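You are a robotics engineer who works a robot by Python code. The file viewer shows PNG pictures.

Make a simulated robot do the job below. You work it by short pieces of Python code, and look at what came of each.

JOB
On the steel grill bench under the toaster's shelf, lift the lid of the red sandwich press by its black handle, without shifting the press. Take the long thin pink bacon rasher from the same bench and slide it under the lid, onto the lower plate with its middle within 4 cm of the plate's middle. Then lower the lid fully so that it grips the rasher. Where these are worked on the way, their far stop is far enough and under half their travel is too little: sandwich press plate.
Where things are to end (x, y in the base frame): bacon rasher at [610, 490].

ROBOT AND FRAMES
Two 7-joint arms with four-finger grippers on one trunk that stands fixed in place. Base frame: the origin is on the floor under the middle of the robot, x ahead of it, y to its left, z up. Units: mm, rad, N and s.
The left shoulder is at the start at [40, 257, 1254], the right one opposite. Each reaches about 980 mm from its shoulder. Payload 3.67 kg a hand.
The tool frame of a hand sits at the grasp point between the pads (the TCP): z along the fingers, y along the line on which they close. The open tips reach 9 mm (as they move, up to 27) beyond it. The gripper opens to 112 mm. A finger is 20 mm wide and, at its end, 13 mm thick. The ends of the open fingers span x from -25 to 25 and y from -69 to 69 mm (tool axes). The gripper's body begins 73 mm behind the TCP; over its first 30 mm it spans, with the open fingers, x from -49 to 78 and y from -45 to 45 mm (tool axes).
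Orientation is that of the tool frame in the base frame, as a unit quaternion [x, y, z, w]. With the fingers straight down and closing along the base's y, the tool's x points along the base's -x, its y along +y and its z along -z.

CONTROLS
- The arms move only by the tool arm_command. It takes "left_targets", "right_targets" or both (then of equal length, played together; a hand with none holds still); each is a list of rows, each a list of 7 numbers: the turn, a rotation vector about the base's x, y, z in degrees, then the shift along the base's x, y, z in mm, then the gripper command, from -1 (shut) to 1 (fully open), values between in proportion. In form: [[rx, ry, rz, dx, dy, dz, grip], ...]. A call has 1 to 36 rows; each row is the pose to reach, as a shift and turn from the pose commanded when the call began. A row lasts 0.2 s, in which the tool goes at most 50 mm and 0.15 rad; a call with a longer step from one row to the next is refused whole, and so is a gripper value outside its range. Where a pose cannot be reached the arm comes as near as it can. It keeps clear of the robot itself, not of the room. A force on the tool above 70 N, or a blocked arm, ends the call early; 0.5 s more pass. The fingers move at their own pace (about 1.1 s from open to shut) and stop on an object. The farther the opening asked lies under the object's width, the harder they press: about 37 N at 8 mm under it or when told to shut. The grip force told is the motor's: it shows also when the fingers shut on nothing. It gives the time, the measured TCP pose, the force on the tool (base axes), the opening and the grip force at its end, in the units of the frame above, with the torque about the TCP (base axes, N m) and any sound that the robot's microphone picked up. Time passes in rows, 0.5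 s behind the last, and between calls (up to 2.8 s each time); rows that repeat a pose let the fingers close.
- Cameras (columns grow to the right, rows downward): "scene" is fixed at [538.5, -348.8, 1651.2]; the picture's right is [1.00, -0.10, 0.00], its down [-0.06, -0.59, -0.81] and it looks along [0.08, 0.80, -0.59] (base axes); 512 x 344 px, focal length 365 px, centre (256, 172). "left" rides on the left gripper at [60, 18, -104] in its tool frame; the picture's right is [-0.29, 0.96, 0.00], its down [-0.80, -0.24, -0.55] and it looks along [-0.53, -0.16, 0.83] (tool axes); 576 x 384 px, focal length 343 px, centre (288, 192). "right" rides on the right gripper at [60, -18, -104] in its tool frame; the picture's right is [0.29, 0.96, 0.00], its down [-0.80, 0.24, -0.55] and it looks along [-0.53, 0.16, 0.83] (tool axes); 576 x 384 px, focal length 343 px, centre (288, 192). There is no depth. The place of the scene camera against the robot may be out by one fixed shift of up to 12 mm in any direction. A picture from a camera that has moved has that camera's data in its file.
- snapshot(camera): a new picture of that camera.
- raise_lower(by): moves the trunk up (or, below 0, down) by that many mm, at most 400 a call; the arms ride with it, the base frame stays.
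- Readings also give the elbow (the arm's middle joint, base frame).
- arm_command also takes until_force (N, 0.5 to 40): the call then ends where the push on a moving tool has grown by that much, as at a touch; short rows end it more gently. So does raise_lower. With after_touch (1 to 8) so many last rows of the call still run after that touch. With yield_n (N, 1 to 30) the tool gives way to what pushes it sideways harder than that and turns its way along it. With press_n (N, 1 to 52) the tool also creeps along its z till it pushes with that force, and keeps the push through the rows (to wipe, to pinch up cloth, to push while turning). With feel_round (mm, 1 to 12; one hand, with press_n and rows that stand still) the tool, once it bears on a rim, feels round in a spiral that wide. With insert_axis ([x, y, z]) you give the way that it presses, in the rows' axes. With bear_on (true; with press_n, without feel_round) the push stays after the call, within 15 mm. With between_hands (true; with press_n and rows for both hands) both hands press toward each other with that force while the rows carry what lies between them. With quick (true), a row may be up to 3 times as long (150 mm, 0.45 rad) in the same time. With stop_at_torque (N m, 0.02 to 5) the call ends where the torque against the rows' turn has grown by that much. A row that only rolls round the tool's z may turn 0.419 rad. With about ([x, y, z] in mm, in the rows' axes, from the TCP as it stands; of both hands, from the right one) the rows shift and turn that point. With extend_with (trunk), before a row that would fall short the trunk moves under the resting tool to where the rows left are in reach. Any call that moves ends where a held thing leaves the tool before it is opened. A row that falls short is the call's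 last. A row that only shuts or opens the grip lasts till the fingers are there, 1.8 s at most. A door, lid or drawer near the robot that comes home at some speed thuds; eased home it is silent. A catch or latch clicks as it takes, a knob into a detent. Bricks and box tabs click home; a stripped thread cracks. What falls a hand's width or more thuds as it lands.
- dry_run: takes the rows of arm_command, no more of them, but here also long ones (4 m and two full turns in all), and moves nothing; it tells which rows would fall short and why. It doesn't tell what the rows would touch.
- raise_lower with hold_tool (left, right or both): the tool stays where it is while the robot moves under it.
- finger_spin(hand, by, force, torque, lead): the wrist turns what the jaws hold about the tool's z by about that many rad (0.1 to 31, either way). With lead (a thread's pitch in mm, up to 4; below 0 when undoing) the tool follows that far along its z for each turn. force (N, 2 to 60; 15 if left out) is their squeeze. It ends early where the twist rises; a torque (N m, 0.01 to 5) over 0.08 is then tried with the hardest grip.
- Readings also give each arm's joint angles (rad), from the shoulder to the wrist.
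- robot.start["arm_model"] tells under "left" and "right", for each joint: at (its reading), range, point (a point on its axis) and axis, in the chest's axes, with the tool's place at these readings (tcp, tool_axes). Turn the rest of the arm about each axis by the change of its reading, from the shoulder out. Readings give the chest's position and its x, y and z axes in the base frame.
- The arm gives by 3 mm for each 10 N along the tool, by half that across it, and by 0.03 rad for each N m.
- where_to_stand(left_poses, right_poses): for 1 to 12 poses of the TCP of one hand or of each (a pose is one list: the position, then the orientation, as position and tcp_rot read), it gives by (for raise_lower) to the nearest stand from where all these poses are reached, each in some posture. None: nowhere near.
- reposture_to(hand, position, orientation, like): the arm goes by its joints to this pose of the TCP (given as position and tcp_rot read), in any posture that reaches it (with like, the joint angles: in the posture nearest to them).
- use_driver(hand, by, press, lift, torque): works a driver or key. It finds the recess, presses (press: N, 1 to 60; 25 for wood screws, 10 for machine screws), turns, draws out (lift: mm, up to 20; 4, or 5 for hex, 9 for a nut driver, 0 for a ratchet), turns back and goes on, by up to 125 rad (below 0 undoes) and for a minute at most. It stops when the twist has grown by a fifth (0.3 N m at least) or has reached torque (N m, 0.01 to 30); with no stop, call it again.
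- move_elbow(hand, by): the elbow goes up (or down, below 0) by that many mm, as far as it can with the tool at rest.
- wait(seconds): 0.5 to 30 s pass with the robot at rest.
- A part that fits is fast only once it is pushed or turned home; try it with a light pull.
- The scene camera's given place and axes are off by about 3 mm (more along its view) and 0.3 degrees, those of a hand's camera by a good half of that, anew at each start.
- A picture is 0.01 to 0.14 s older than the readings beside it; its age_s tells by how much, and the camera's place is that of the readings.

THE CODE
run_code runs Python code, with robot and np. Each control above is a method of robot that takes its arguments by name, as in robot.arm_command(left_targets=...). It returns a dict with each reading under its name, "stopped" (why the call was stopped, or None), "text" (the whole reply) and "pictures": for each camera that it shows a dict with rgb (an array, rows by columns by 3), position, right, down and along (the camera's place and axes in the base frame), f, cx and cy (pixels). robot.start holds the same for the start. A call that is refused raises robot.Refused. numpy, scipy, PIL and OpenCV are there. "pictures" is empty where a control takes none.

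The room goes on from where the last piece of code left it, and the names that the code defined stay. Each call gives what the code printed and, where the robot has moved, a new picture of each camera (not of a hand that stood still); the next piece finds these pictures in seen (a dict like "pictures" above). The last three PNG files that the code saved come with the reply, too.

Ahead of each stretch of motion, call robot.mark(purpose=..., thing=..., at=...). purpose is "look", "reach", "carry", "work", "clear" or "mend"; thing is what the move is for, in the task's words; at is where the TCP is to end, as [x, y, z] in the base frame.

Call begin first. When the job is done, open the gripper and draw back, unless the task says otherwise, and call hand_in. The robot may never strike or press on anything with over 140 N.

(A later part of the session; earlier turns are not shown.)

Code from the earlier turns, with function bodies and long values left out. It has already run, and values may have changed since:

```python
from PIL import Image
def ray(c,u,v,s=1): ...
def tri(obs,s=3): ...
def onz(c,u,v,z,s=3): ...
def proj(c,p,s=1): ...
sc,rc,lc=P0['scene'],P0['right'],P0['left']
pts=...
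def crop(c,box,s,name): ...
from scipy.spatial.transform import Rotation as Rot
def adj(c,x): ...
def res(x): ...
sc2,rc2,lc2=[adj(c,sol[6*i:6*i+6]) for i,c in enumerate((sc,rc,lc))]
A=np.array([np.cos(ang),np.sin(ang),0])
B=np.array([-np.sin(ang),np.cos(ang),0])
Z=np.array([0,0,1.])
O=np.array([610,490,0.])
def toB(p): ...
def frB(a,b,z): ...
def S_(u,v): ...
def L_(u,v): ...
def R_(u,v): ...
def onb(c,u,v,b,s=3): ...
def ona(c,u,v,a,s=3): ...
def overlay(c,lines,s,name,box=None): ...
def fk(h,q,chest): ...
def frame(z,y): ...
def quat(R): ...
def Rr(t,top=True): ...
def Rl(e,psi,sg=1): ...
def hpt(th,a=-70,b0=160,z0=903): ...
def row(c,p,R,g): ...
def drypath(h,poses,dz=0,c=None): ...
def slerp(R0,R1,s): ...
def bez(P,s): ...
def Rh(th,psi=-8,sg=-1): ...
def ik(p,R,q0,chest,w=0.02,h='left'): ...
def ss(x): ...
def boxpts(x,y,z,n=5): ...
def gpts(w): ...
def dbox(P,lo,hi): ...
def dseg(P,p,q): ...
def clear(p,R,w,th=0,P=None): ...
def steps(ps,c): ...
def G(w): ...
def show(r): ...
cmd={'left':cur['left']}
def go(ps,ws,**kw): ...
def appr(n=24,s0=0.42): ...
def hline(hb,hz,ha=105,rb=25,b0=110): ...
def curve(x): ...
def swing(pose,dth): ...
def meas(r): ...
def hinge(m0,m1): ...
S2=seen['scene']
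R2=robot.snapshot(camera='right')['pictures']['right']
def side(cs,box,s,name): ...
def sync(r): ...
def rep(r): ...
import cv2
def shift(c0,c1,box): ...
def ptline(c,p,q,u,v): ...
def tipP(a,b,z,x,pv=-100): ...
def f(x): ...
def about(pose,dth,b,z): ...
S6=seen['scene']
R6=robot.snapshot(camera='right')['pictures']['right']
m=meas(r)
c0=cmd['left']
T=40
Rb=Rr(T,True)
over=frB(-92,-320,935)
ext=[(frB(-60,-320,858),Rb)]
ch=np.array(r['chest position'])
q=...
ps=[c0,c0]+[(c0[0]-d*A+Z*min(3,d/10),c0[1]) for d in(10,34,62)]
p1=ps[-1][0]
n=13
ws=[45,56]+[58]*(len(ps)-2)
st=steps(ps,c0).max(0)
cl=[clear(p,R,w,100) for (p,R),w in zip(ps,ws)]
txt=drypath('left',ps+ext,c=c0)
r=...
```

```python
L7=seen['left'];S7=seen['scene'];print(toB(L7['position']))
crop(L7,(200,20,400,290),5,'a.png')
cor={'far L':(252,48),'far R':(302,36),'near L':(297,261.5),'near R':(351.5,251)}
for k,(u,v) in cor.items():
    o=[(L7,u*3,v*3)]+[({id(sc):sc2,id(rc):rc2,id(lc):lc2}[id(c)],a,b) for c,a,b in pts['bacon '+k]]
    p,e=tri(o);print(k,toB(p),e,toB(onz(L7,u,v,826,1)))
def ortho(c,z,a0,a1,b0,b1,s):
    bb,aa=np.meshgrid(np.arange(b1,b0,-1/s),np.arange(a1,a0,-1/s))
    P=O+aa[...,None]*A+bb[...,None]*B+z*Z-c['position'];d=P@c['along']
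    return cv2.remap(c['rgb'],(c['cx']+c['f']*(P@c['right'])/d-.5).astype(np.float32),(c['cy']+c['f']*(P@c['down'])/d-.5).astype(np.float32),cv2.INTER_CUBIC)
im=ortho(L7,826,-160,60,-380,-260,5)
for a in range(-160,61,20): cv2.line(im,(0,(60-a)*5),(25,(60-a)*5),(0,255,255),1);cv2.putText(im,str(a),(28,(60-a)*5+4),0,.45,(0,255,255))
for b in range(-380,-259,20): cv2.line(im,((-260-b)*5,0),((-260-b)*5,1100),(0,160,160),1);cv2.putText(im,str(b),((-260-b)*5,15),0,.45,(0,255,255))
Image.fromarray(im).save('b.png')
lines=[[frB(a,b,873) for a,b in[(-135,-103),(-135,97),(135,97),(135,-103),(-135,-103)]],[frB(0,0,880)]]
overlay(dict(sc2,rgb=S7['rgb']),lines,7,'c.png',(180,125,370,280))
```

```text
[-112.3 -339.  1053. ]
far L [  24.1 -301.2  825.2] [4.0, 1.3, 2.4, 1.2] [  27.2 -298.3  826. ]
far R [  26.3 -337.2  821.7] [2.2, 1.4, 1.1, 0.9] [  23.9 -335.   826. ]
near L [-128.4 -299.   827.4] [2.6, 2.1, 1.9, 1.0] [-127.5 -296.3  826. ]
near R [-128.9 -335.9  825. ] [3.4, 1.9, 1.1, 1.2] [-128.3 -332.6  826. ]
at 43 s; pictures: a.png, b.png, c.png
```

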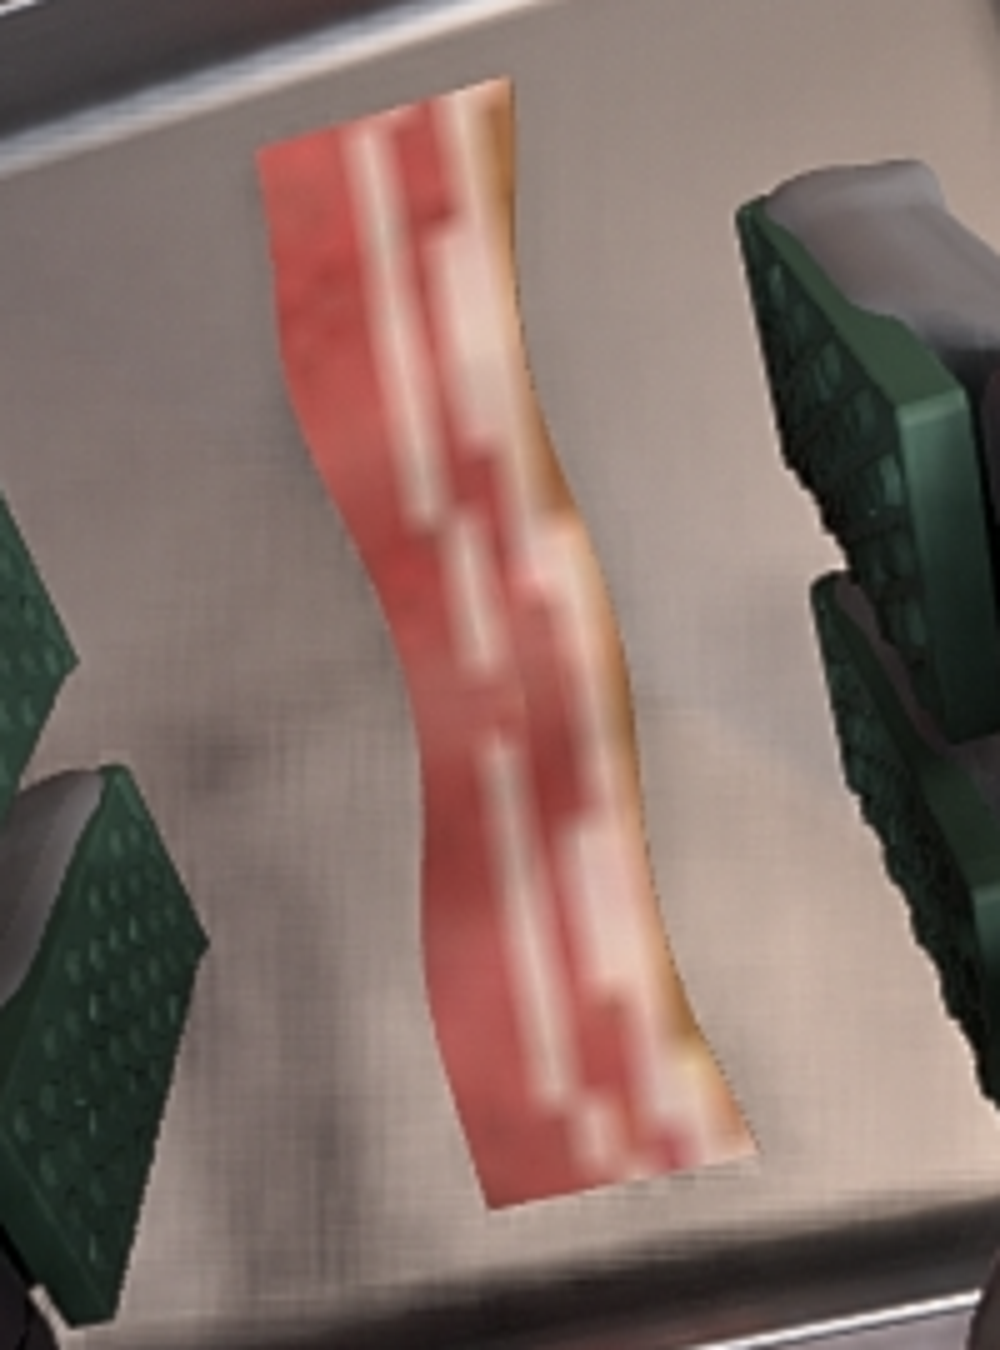

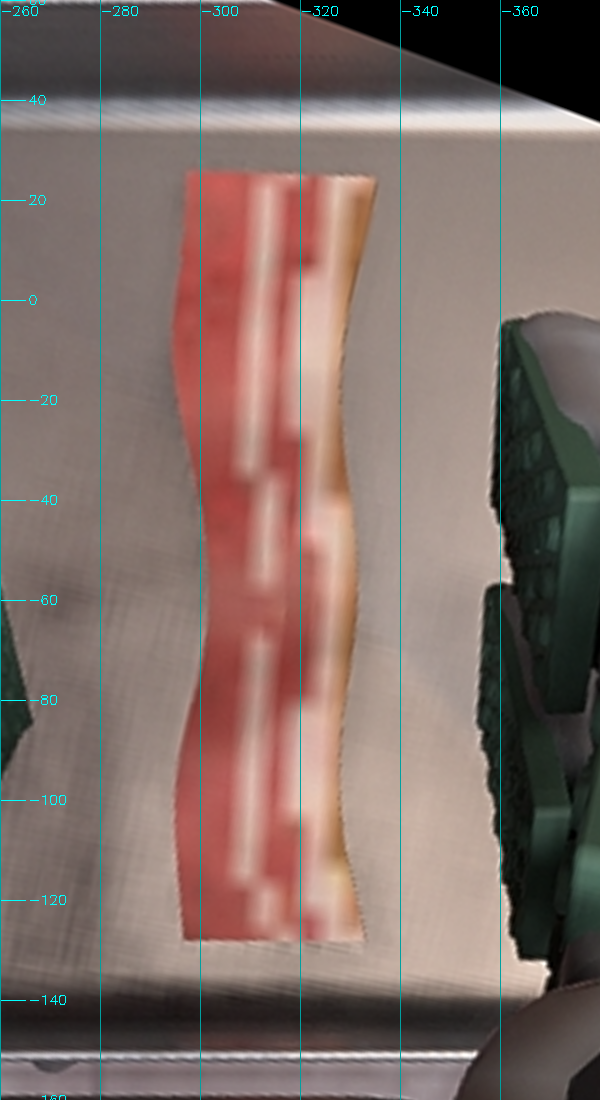

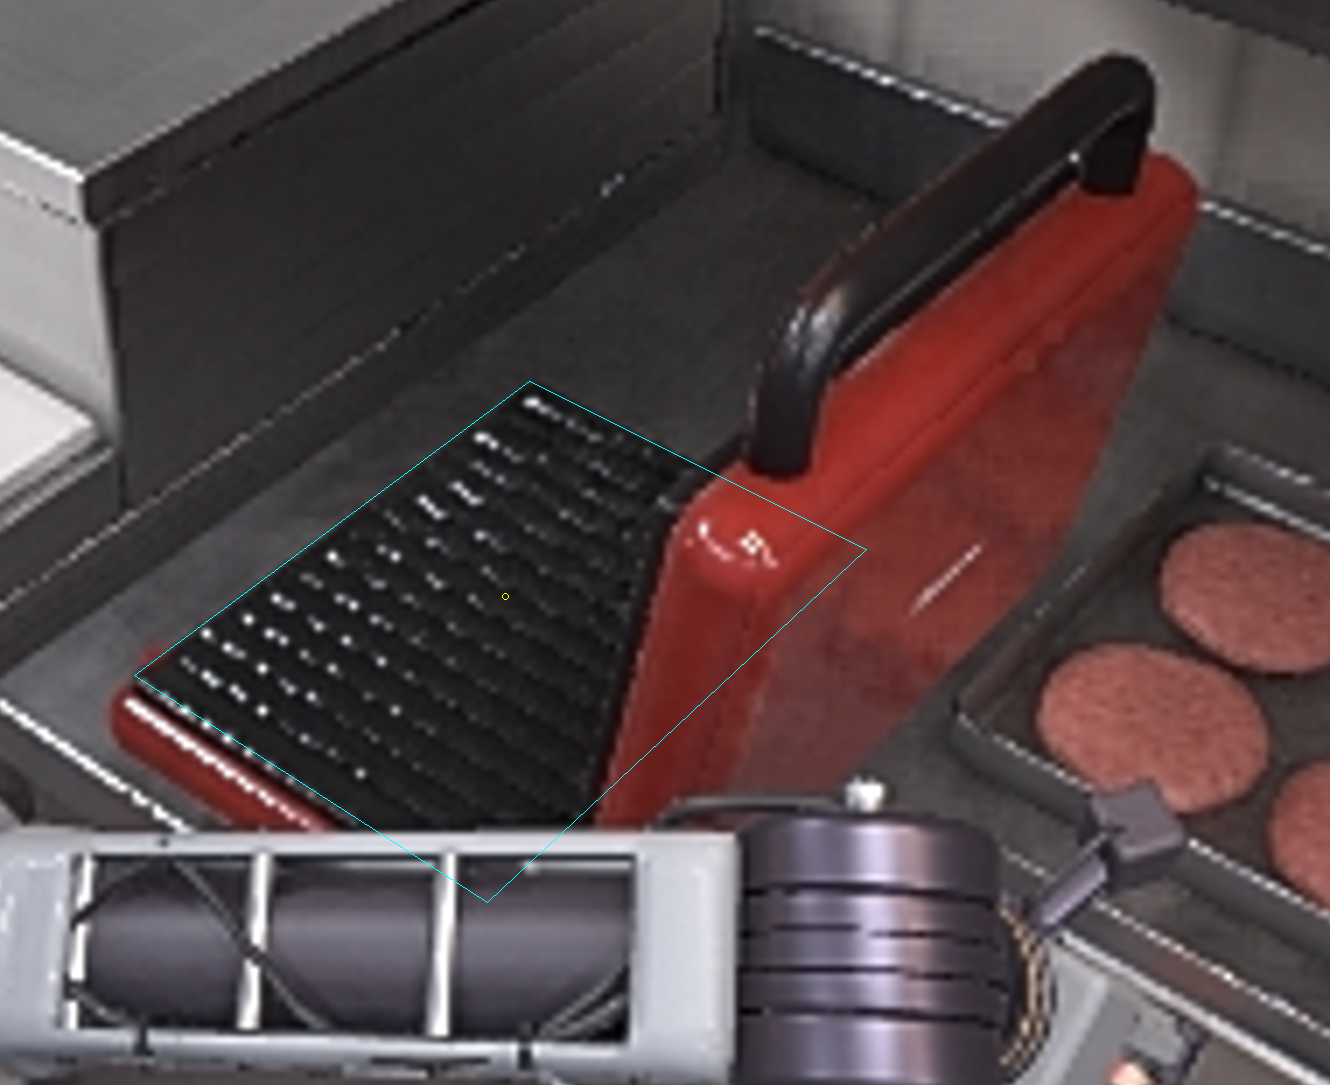

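```python
pa=cmd['left'][0];pb=frB(-59,-316,871)
ps=[(bez([pa,frB(-66,-317,905),pb],s),Rb) for s in(0.2,0.5,0.78,1.0)]
robot.mark(purpose='reach',thing='bacon rasher',at=frB(-59,-316,857).round().tolist())
r=go(ps,54)
Lq=robot.snapshot(camera='left')['pictures']['left'];crop(Lq,(140,0,460,320),4,'a.png')
im=ortho(Lq,826,-160,60,-380,-260,5)
for a in range(-160,61,20): cv2.line(im,(0,(60-a)*5),(25,(60-a)*5),(0,255,255),1);cv2.putText(im,str(a),(28,(60-a)*5+4),0,.45,(0,255,255))
for b in range(-380,-259,20): cv2.line(im,((-260-b)*5,0),((-260-b)*5,1100),(0,160,160),1);cv2.putText(im,str(b),((-260-b)*5,15),0,.45,(0,255,255))
Image.fromarray(im).save('b.png')
```

```text
stopped: None
t: 45.2
left_position: [791.5, 226.4, 869.3]
left_tcp_rot: [0.868, 0.358, 0.318, -0.134]
left_ft_force: [0.1, -0.7, -0.7]
left_ft_torque: [-0.03, -0.02, 0.03]
left_grip_width: 54.2
left_grasp_force: 0.0
left_joint angles: [0.752, -0.012, -0.367, 0.993, -0.389, -1.384, -2.026]
left_elbow: [302.1, 239.0, 1017.7]
right_position: [427.9, 41.4, 1346.2]
right_tcp_rot: [0.0, 1.0, -0.001, -0.001]
right_ft_force: [-0.1, 0.1, 0.1]
right_ft_torque: [0.0, 0.0, 0.0]
right_grip_width: 111.9
right_grasp_force: 0.1
right_joint angles: [2.012, 0.267, -1.283, 1.573, -1.115, 1.944, -1.686]
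right_elbow: [353.0, -317.5, 1411.4]
left joints allow a turn about the tool's z of: [1.222, -2.618]
trunk travel left (down, up): [-376.0, 137.0]
chest position: [6.7, 0.4, 1254.9]
chest axes: [[1.0, 0.0, -0.0052], [0.0, 1.0, -0.0003], [0.0052, 0.0003, 1.0]]
TCP bench [ -58.1 -314.7  869.3] F bench [-0.4 -0.6 -0.7] elbow [-395.2   40.2 1017.7]
at 45 s; pictures: scene, left, a.png, b.png
```

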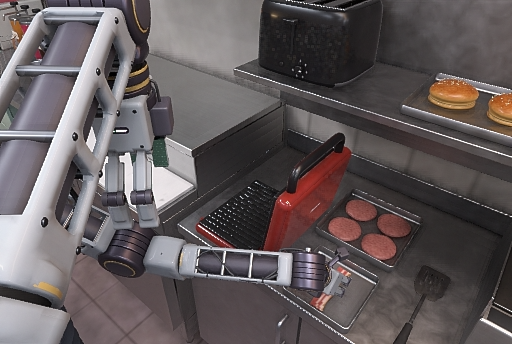

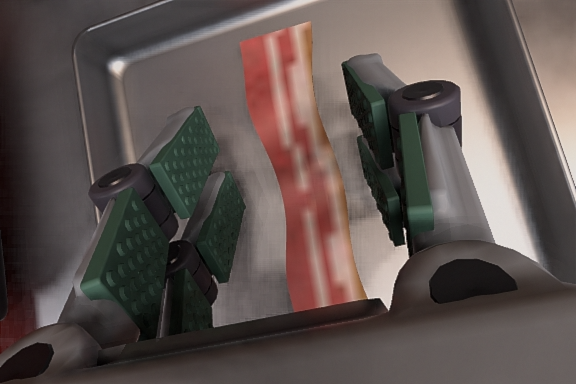

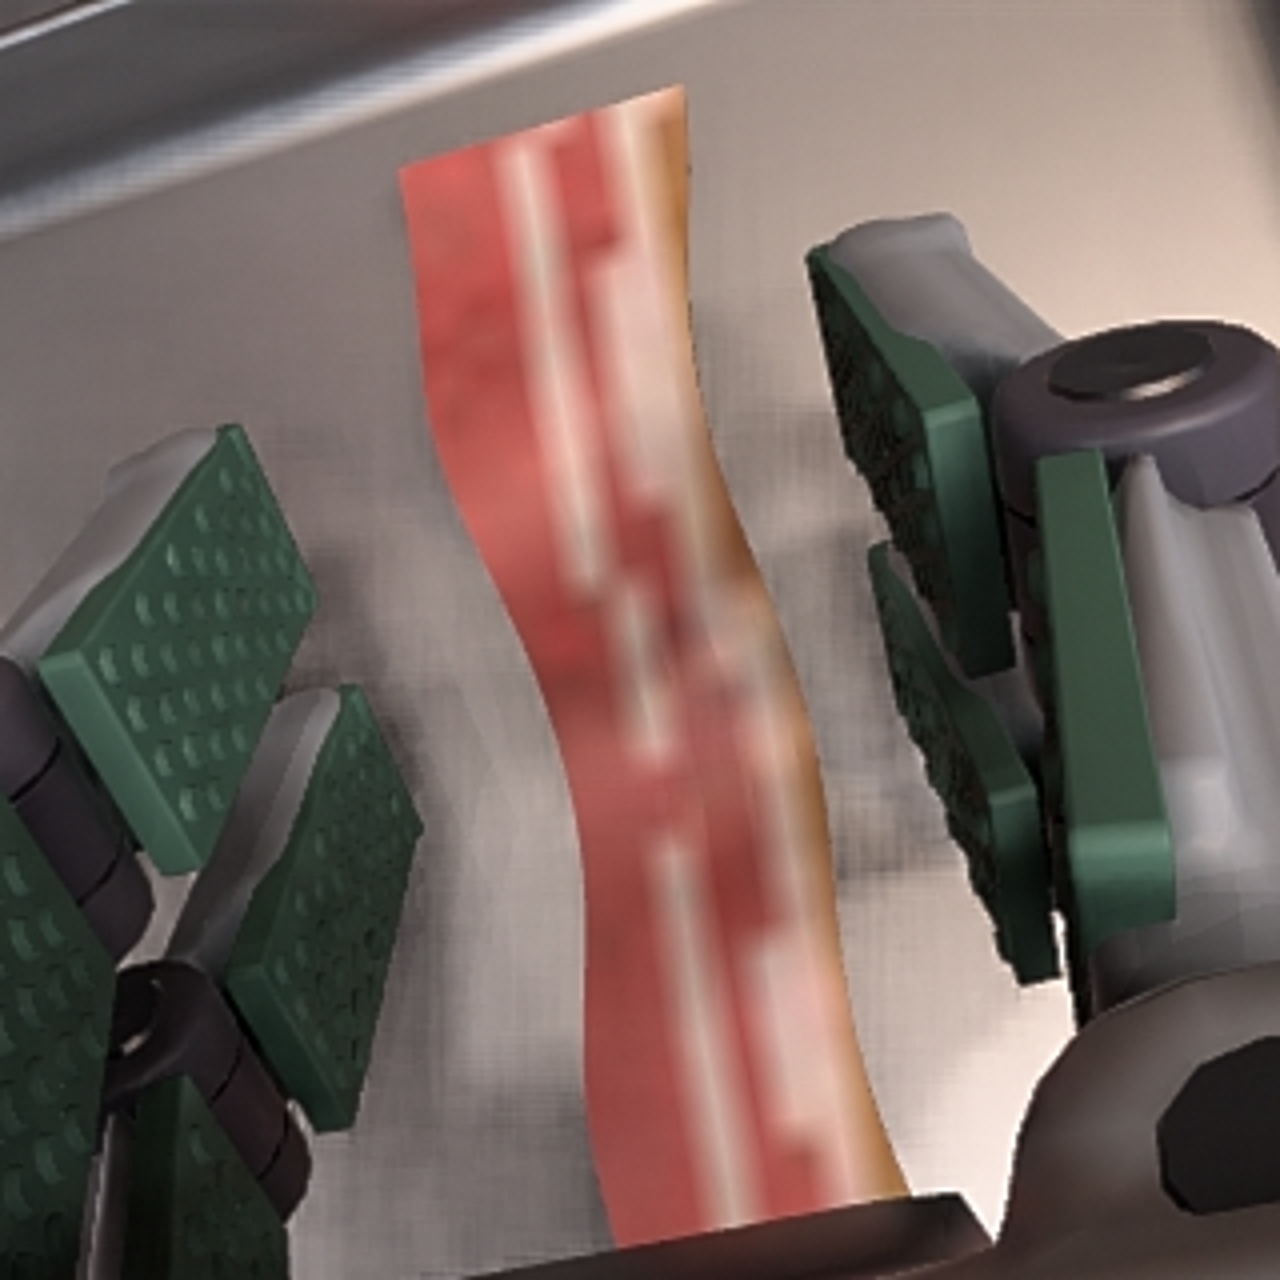

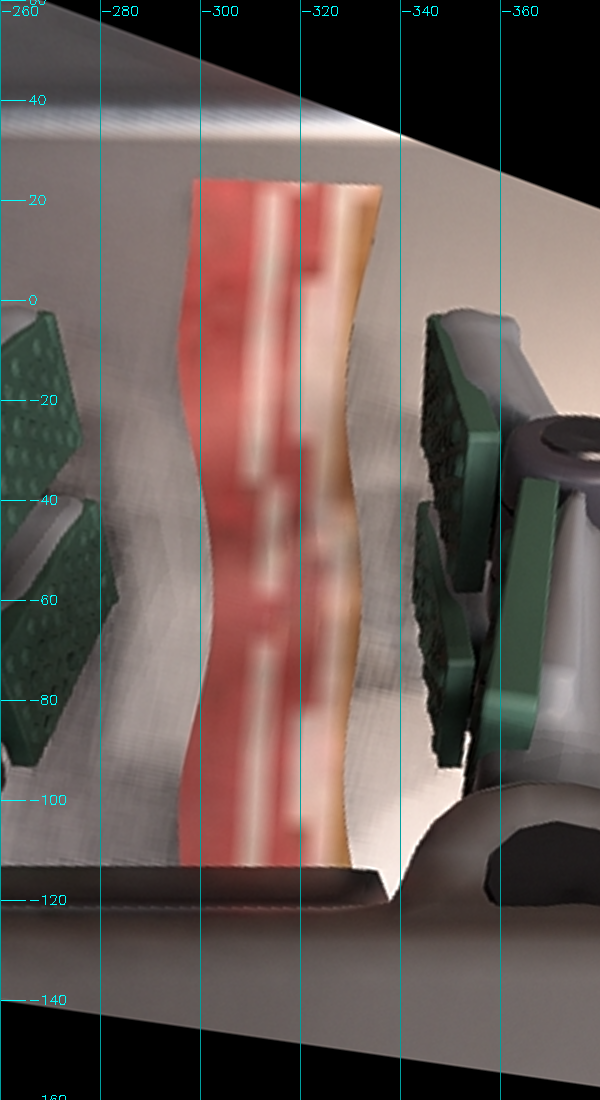

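```python
c=cmd['left'];zs=np.cumsum([2,2.5,2.5]+[1.5]*14)
ps=[(c[0]-Z*d-B*min(1.3,d*0.3),c[1]) for d in zs]
robot.mark(purpose='reach',thing='bacon rasher',at=frB(-59,-316.5,857).round().tolist())
r=go(ps,54,until_force=3)
```

```text
stopped: stopped in row 7 (left hand): the force on the tool changed by as much as was asked; the commanded pose now lies on the row's line, as far along as the tool got
t: 47.2
left_position: [792.0, 222.9, 860.6]
left_tcp_rot: [0.868, 0.358, 0.318, -0.134]
left_ft_force: [-0.7, -0.3, 0.3]
left_ft_torque: [0.05, 0.03, 0.0]
left_grip_width: 54.4
left_grasp_force: 0.1
left_joint angles: [0.756, -0.016, -0.372, 0.962, -0.391, -1.361, -2.011]
left_elbow: [302.7, 240.6, 1020.7]
right_position: [428.0, 41.4, 1346.1]
right_tcp_rot: [0.0, 1.0, -0.001, -0.001]
right_ft_force: [0.6, 0.2, 0.5]
right_ft_torque: [0.0, 0.01, -0.01]
right_grip_width: 111.9
right_grasp_force: 0.1
right_joint angles: [2.012, 0.267, -1.283, 1.573, -1.115, 1.944, -1.686]
right_elbow: [353.0, -317.5, 1411.4]
left joints allow a turn about the tool's z of: [1.222, -2.793]
trunk travel left (down, up): [-377.0, 137.0]
chest position: [6.7, 0.5, 1254.9]
chest axes: [[1.0, 0.0, -0.0052], [0.0, 1.0, -0.0003], [0.0052, 0.0003, 1.0]]
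stopped in row 7 (left hand): the force on the tool changed by as much as was asked; the commanded pose now lies on the row's line, as far along as the tool got
TCP bench [ -60.2 -317.6  860.6] F bench [-0.7  0.3  0.3] elbow [-393.6   40.9 1020.7]
at 47 s; pictures: scene, left
```

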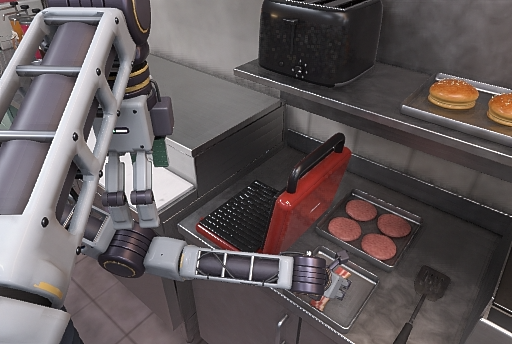

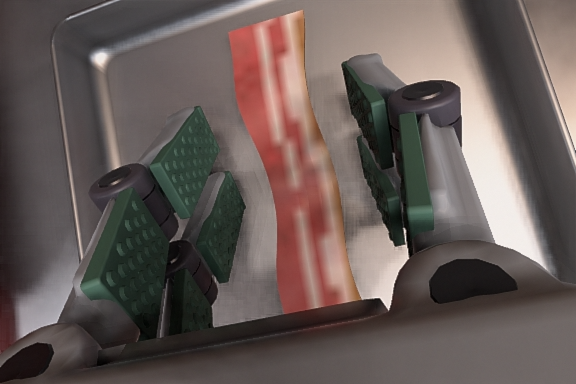

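```python
m=sync(r);ztouch=toB(m[0])[2]
robot.mark(purpose='reach',thing='bacon rasher',at=m[0].round().tolist())
r=go([cmd['left']]*2,26)
```

```text
stopped: None
t: 48.4
left_position: [791.8, 224.2, 862.0]
left_tcp_rot: [0.868, 0.358, 0.318, -0.132]
left_ft_force: [-0.6, -0.6, 2.3]
left_mean force: [-0.22, -0.54, 1.75]
left_ft_torque: [0.02, -0.04, -0.03]
left_grip_width: 32.4
left_grasp_force: 20.2
left_joint angles: [0.754, -0.016, -0.37, 0.967, -0.389, -1.361, -2.012]
left_elbow: [301.7, 238.8, 1017.1]
right_position: [427.6, 41.2, 1346.3]
right_tcp_rot: [0.0, 1.0, -0.001, -0.001]
right_ft_force: [-0.5, 0.2, -0.3]
right_mean force: [-0.22, 0.11, -0.08]
right_ft_torque: [-0.04, 0.0, -0.02]
right_grip_width: 111.9
right_grasp_force: 0.1
right_joint angles: [2.012, 0.267, -1.283, 1.573, -1.115, 1.944, -1.688]
right_elbow: [353.0, -317.5, 1411.4]
left joints allow a turn about the tool's z of: [1.222, -2.793]
trunk travel left (down, up): [-377.0, 137.0]
chest position: [6.7, -0.3, 1255.0]
chest axes: [[1.0, 0.0, -0.0048], [0.0, 1.0, -0.0001], [0.0048, 0.0001, 1.0]]
TCP bench [ -59.4 -316.5  862. ] F bench [-0.8 -0.   2.3] elbow [-395.6   40.4 1017.1]
at 48 s; pictures: scene, left
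```

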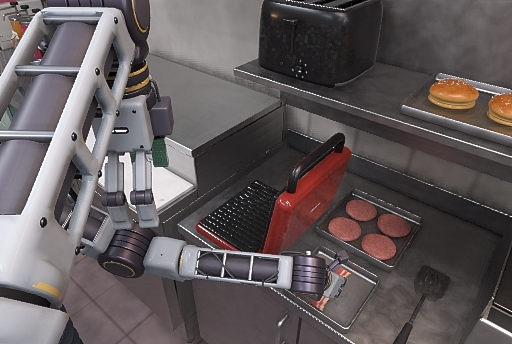

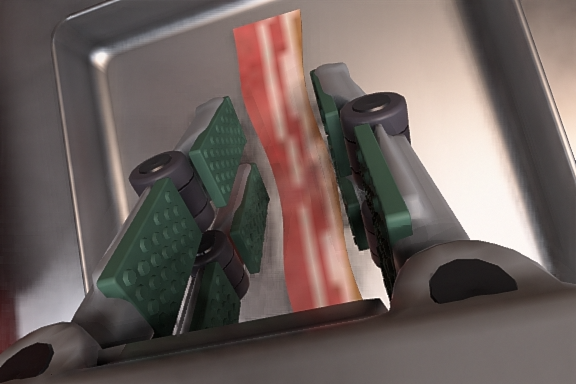

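```python
L8=seen['left'];S8=seen['scene'];gb=meas(r)
side([Lq,L8],(190,0,410,320),4,'a.png');side([S7,S8],(295,245,375,330),10,'b.png')
```

```text
at 48 s; pictures: a.png, b.png
```

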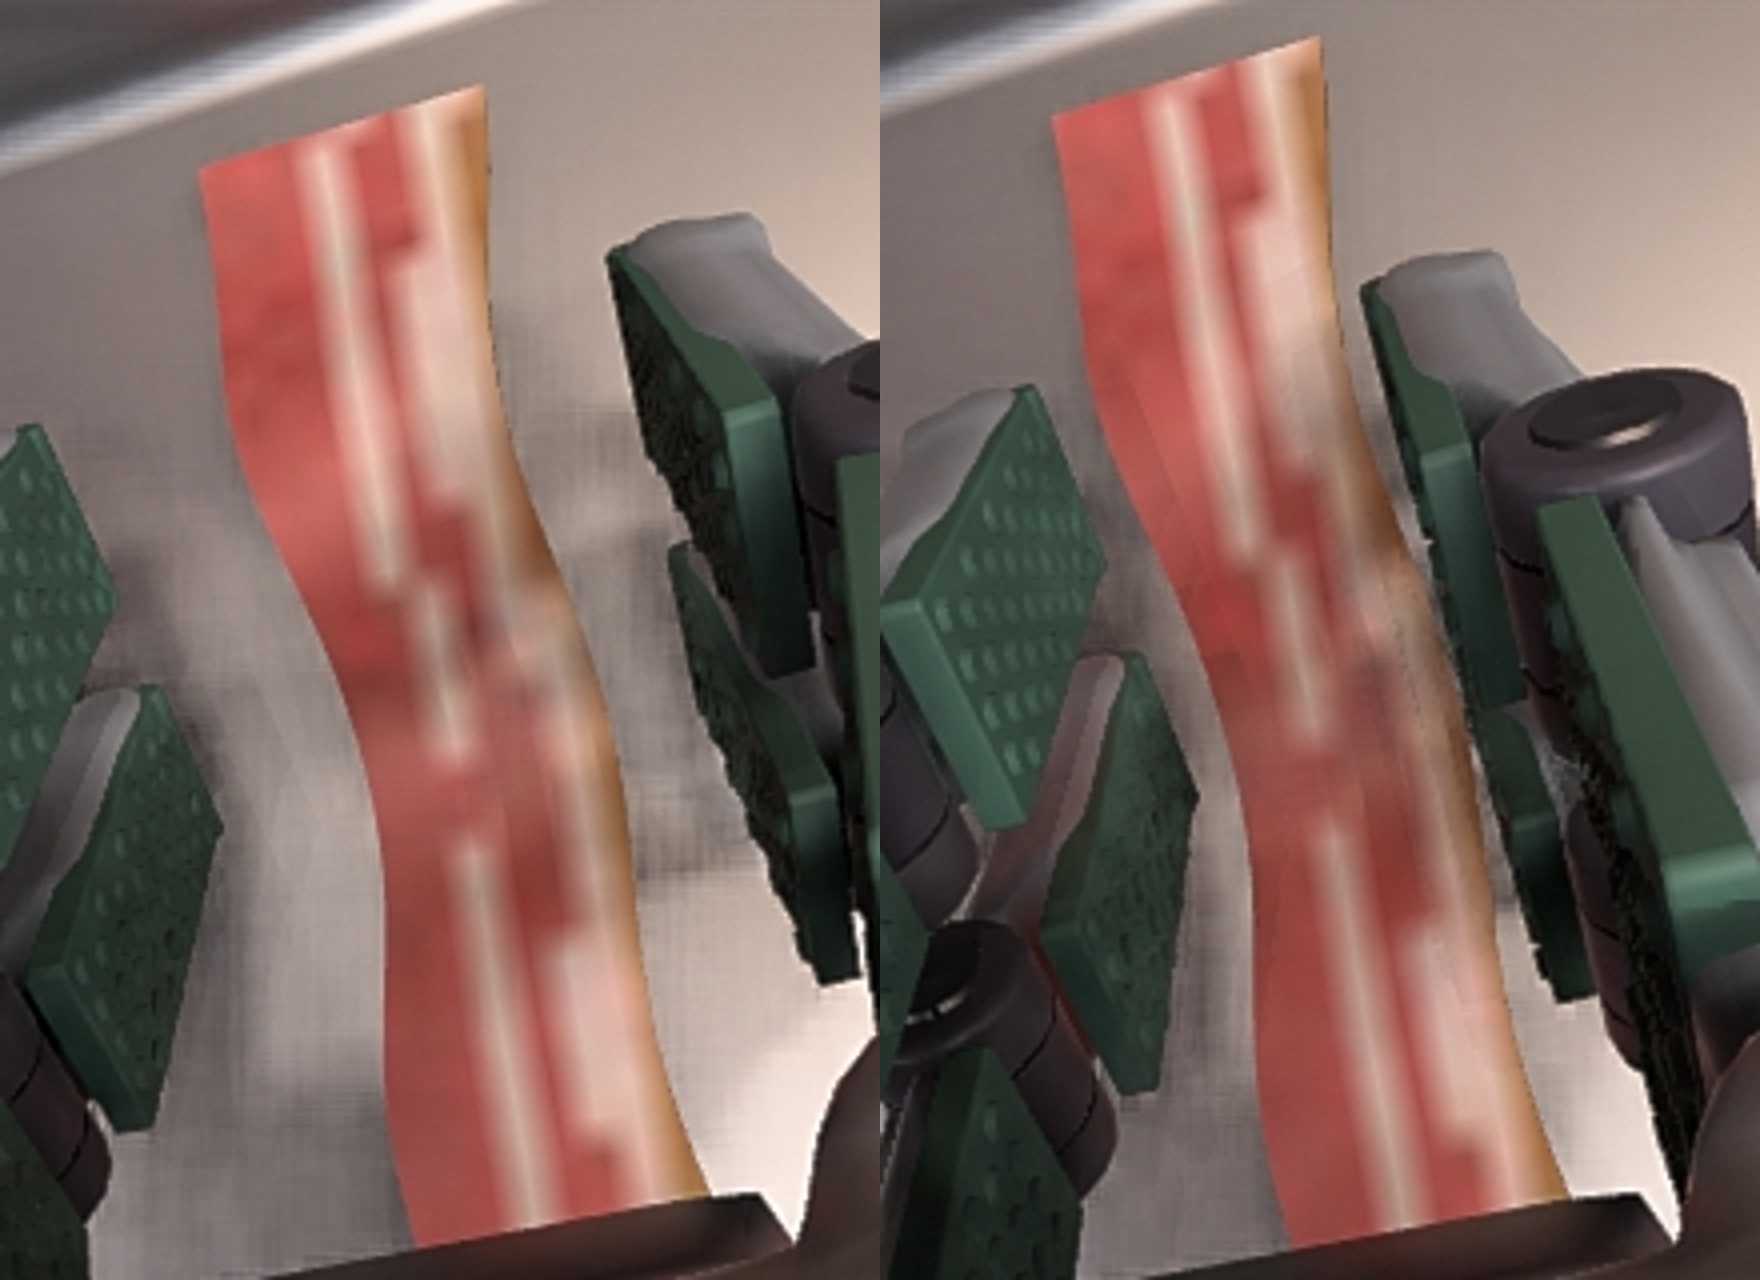

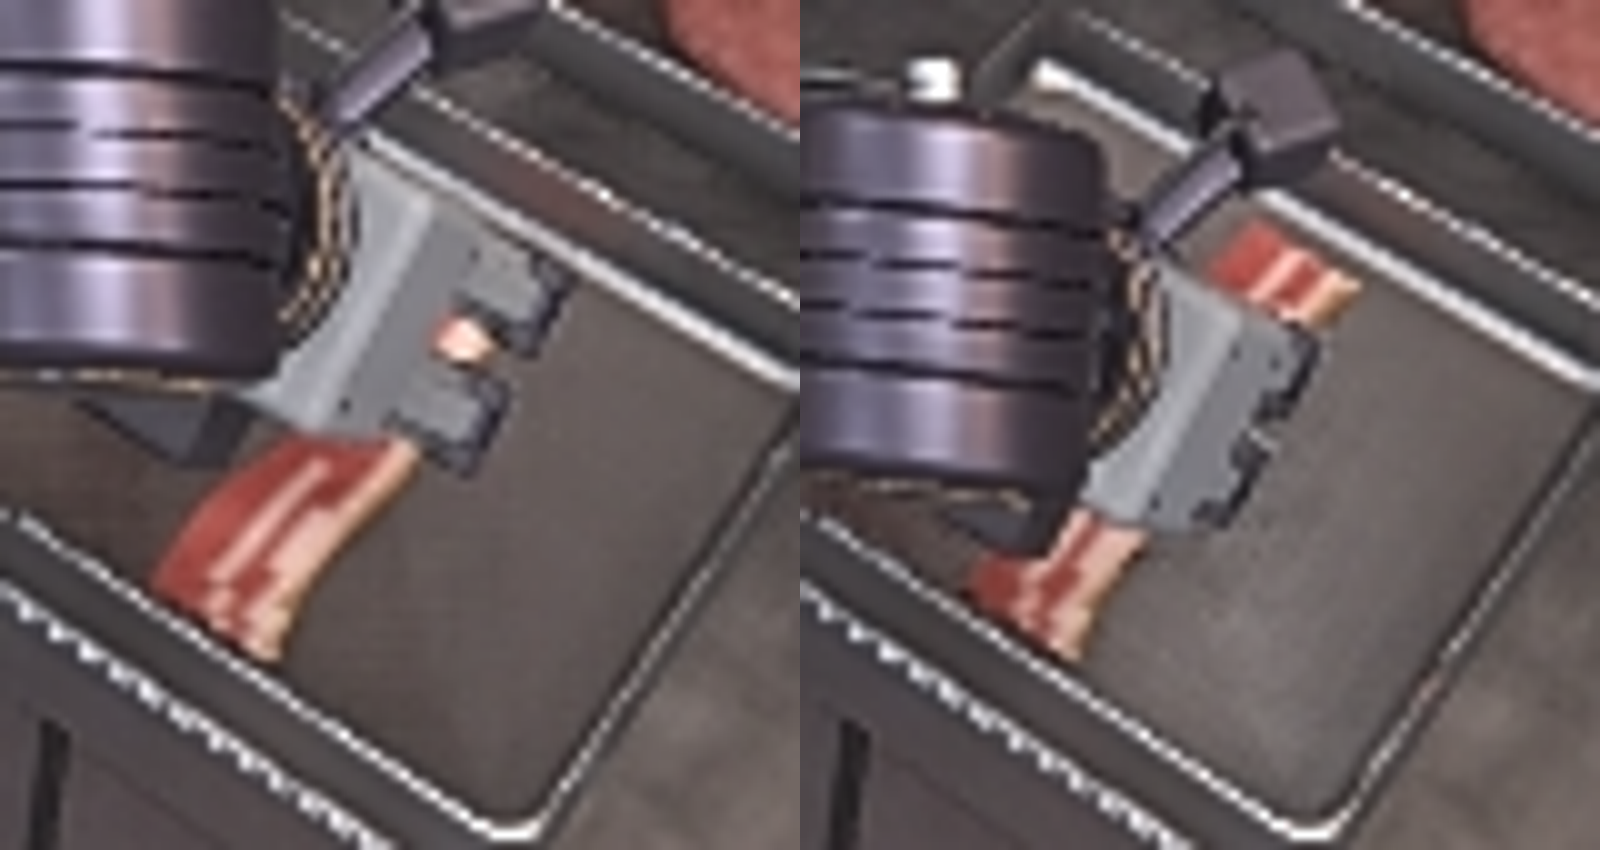

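```python
c=cmd['left']
ps=[(c[0]+Z*dz-A*da,c[1]) for dz,da in((3,0),(10,0),(22,0),(36,2),(48,6),(55,10))]
robot.mark(purpose='carry',thing='bacon rasher',at=ps[-1][0].round().tolist())
r=go(ps,26)
L9=robot.snapshot(camera='left')['pictures']['left'];side([L8,L9],(190,0,410,320),4,'a.png')
```

```text
stopped: None
t: 50.0
left_position: [784.8, 216.2, 915.4]
left_tcp_rot: [0.868, 0.358, 0.317, -0.133]
left_ft_force: [-0.1, 0.2, -0.2]
left_ft_torque: [0.01, 0.03, 0.0]
left_grip_width: 32.4
left_grasp_force: 20.6
left_joint angles: [0.761, -0.01, -0.37, 1.098, -0.375, -1.487, -2.068]
left_elbow: [307.1, 242.0, 1024.1]
right_position: [427.8, 41.3, 1346.3]
right_tcp_rot: [0.0, 1.0, -0.001, -0.001]
right_ft_force: [-0.1, 0.0, -0.6]
right_ft_torque: [-0.01, 0.02, -0.04]
right_grip_width: 111.9
right_grasp_force: 0.1
right_joint angles: [2.012, 0.267, -1.283, 1.573, -1.115, 1.944, -1.686]
right_elbow: [353.0, -317.5, 1411.4]
left joints allow a turn about the tool's z of: [1.396, -2.269]
trunk travel left (down, up): [-377.0, 137.0]
chest position: [7.1, -0.2, 1255.0]
chest axes: [[1.0, 0.0, -0.0051], [0.0, 1.0, -0.0002], [0.0051, 0.0002, 1.0]]
TCP bench [ -70.  -317.2  915.4] F bench [ 0.1  0.2 -0.2] elbow [-389.5   38.8 1024.1]
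at 50 s; pictures: scene, left, a.png
```

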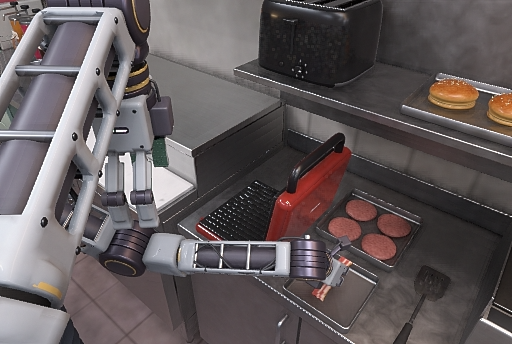

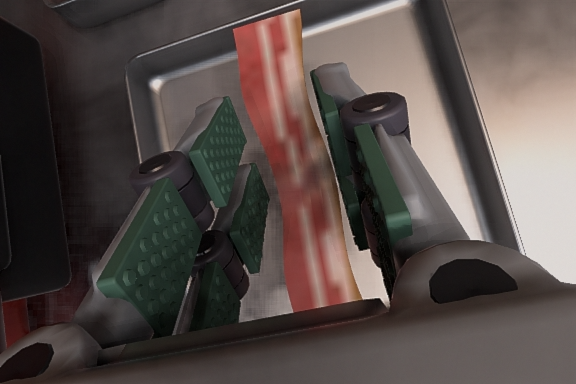

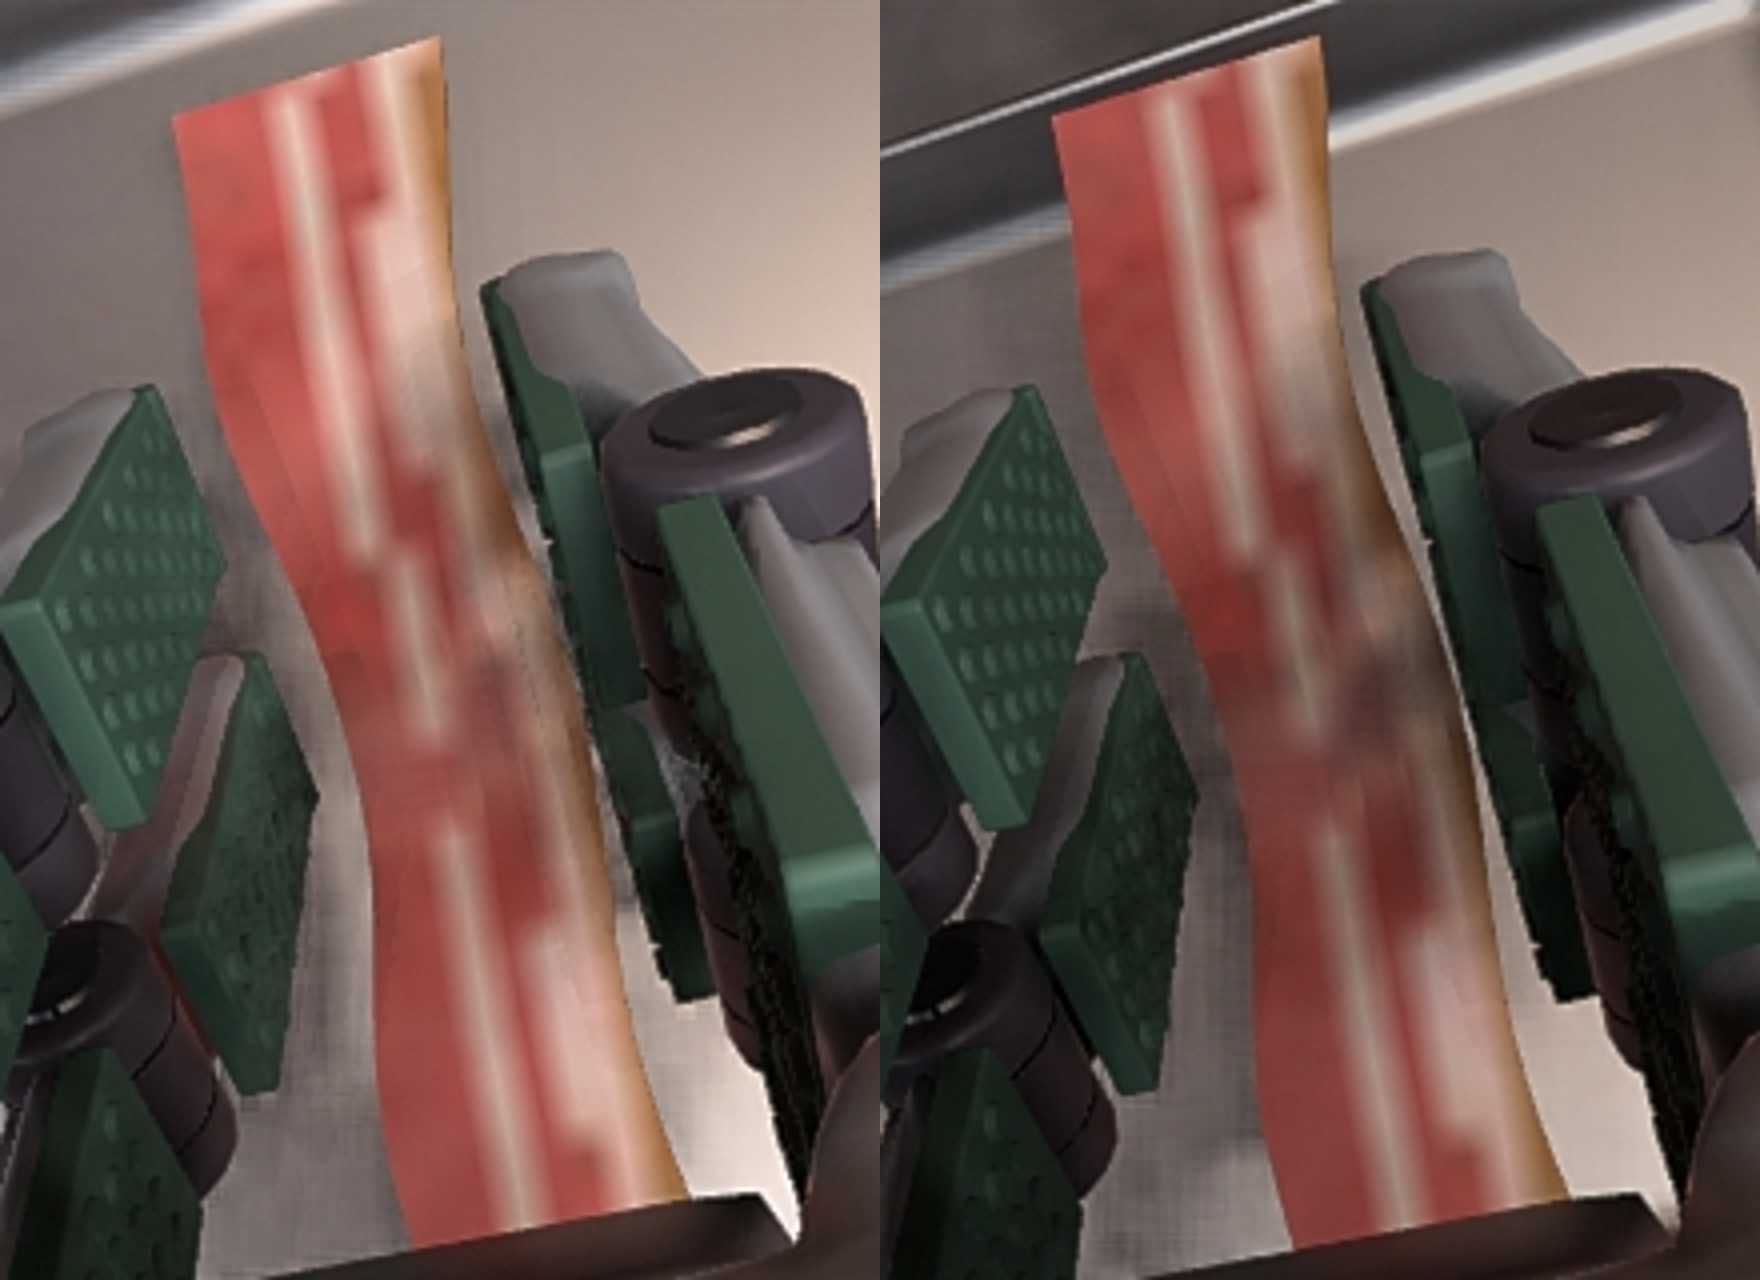

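```python
from scipy.interpolate import CubicSpline
def spl(P,n,ease=0.6):
    P=np.array(P,float);t=np.r_[0,np.cumsum(np.linalg.norm(np.diff(P,axis=0),axis=1))];cs=CubicSpline(t,P,bc_type='natural')
    tt=np.linspace(0,t[-1],600);Q=cs(tt);l=np.r_[0,np.cumsum(np.linalg.norm(np.diff(Q,axis=0),axis=1))]
    s=np.arange(1,n+1)/n;s=(1-ease)*s+ease*ss(s)
    return cs(np.interp(s*l[-1],l,tt))
c=cmd['left'];st0=toB(c[0])
W=spl([st0,(-150,-312,940),(-235,-268,952),(-262,-190,955),(-250,-100,955),(-190,-25,950),(-100,-3,943),(-8,-2,932)],24)
ps=[(frB(*w),c[1]) for w in W]
bac=(np.array([frB(a,b,z) for a in np.linspace(-129,26,16) for b in(-336,-316,-296) for z in(824,831)])-gb[0])@gb[1]
print(steps(ps,c).max(0))
print([round(min(clear(p,R,33,100)[k] for k in('lid','handle','base'))) for p,R in ps])
cb=[round(min(clear(None,None,0,100,bac@R.T+p)[k] for k in('lid','handle','base'))) for p,R in ps];print(cb)
txt=drypath('left',ps+[(frB(-8,-2,910),c[1])],c=c);print(txt)
if txt.startswith('every') and min(cb)>15:
    robot.mark(purpose='carry',thing='bacon rasher',at=frB(-8,-2,915).round().tolist())
    r=go(ps,26)
```

```text
[34.7  0. ]
[66, 66, 68, 69, 69, 75, 78, 74, 72, 77, 79, 76, 67, 57, 59, 61, 44, 39, 36, 34, 31, 29, 27, 25]
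[121, 120, 118, 114, 109, 100, 85, 64, 41, 28, 30, 27, 18, 29, 44, 42, 40, 38, 35, 33, 30, 28, 25, 24]
every row is in reach
stopped: None
t: 55.9
left_position: [604.7, 482.9, 930.9]
left_tcp_rot: [0.868, 0.358, 0.317, -0.132]
left_ft_force: [-0.3, 0.3, -0.2]
left_ft_torque: [0.0, 0.01, -0.02]
left_grip_width: 32.4
left_grasp_force: 20.2
left_joint angles: [0.183, 0.431, 0.033, 1.873, -0.056, -1.553, -2.375]
left_elbow: [132.0, 403.0, 944.7]
right_position: [428.2, 43.1, 1346.0]
right_tcp_rot: [0.0, 1.0, -0.001, -0.001]
right_ft_force: [-0.8, -0.1, -0.3]
right_ft_torque: [0.01, 0.0, 0.04]
right_grip_width: 111.9
right_grasp_force: 0.1
right_joint angles: [2.011, 0.269, -1.285, 1.571, -1.115, 1.944, -1.689]
right_elbow: [350.9, -323.1, 1413.5]
left joints allow a turn about the tool's z of: [1.222, -1.92]
trunk travel left (down, up): [-377.0, 137.0]
chest position: [4.0, 2.3, 1254.3]
chest axes: [[1.0, 0.0, -0.0043], [0.0, 1.0, -0.0014], [0.0043, 0.0014, 1.0]]
TCP bench [ -8.8  -1.3 930.9] F bench [-0.   0.4 -0.2] elbow [-399.5  276.5  944.7]
at 56 s; pictures: scene, left
```

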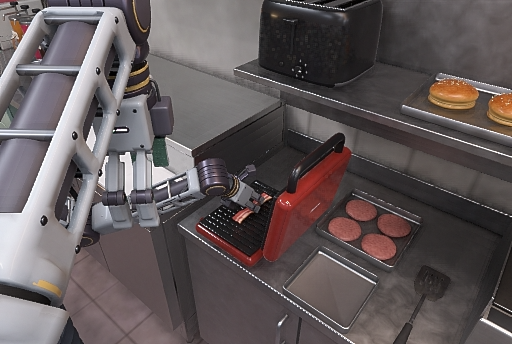

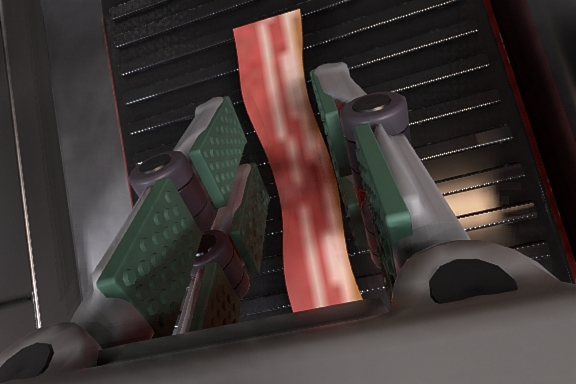

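```python
L10=seen['left']
print([toB(onz(L10,u,v,873,1)) for u,v in((104,20),(127,170),(489,8),(546,245))])
c=cmd['left'];zs=np.cumsum([3,4,3,2]+[1.3]*14)
ps=[(c[0]-Z*d+A*min(1,d/8),c[1]) for d in zs]
robot.mark(purpose='carry',thing='bacon rasher',at=frB(-7,-2,915).round().tolist())
r=go(ps,26,until_force=2.5)
L11=robot.snapshot(camera='left')['pictures']['left'];side([L10,L11],(190,0,410,320),4,'a.png')
```

```text
[array([125.2,  98.9, 873. ]), array([ 28. , 100.1, 873. ]), array([  57.1, -109.4,  873. ]), array([ -60.4, -100.8,  873. ])]
stopped: stopped in row 9 (left hand): the force on the tool changed by as much as was asked; the commanded pose now lies on the row's line, as far along as the tool got
t: 58.2
left_position: [605.9, 485.6, 915.3]
left_tcp_rot: [0.868, 0.358, 0.317, -0.132]
left_ft_force: [0.9, 0.6, 0.4]
left_ft_torque: [0.0, -0.04, -0.02]
left_grip_width: 32.4
left_grasp_force: 20.4
left_joint angles: [0.169, 0.421, 0.037, 1.85, -0.066, -1.517, -2.374]
left_elbow: [124.9, 400.4, 945.1]
right_position: [428.1, 43.2, 1345.9]
right_tcp_rot: [0.0, 1.0, -0.001, -0.001]
right_ft_force: [-0.7, -0.4, 0.0]
right_ft_torque: [0.02, -0.03, 0.01]
right_grip_width: 111.9
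right_grasp_force: 0.0
right_joint angles: [2.011, 0.267, -1.283, 1.569, -1.115, 1.944, -1.689]
right_elbow: [350.9, -323.1, 1413.5]
left joints allow a turn about the tool's z of: [1.222, -1.92]
trunk travel left (down, up): [-376.0, 137.0]
chest position: [3.8, 2.3, 1253.8]
chest axes: [[1.0, 0.0, -0.0042], [0.0, 1.0, -0.0014], [0.0042, 0.0014, 1.0]]
stopped in row 9 (left hand): the force on the tool changed by as much as was asked; the commanded pose now lies on the row's line, as far along as the tool got
TCP bench [ -6.   -0.2 915.3] F bench [ 1.1 -0.2  0.4] elbow [-406.4  279.7  945.1]
at 58 s; pictures: scene, left, a.png
```

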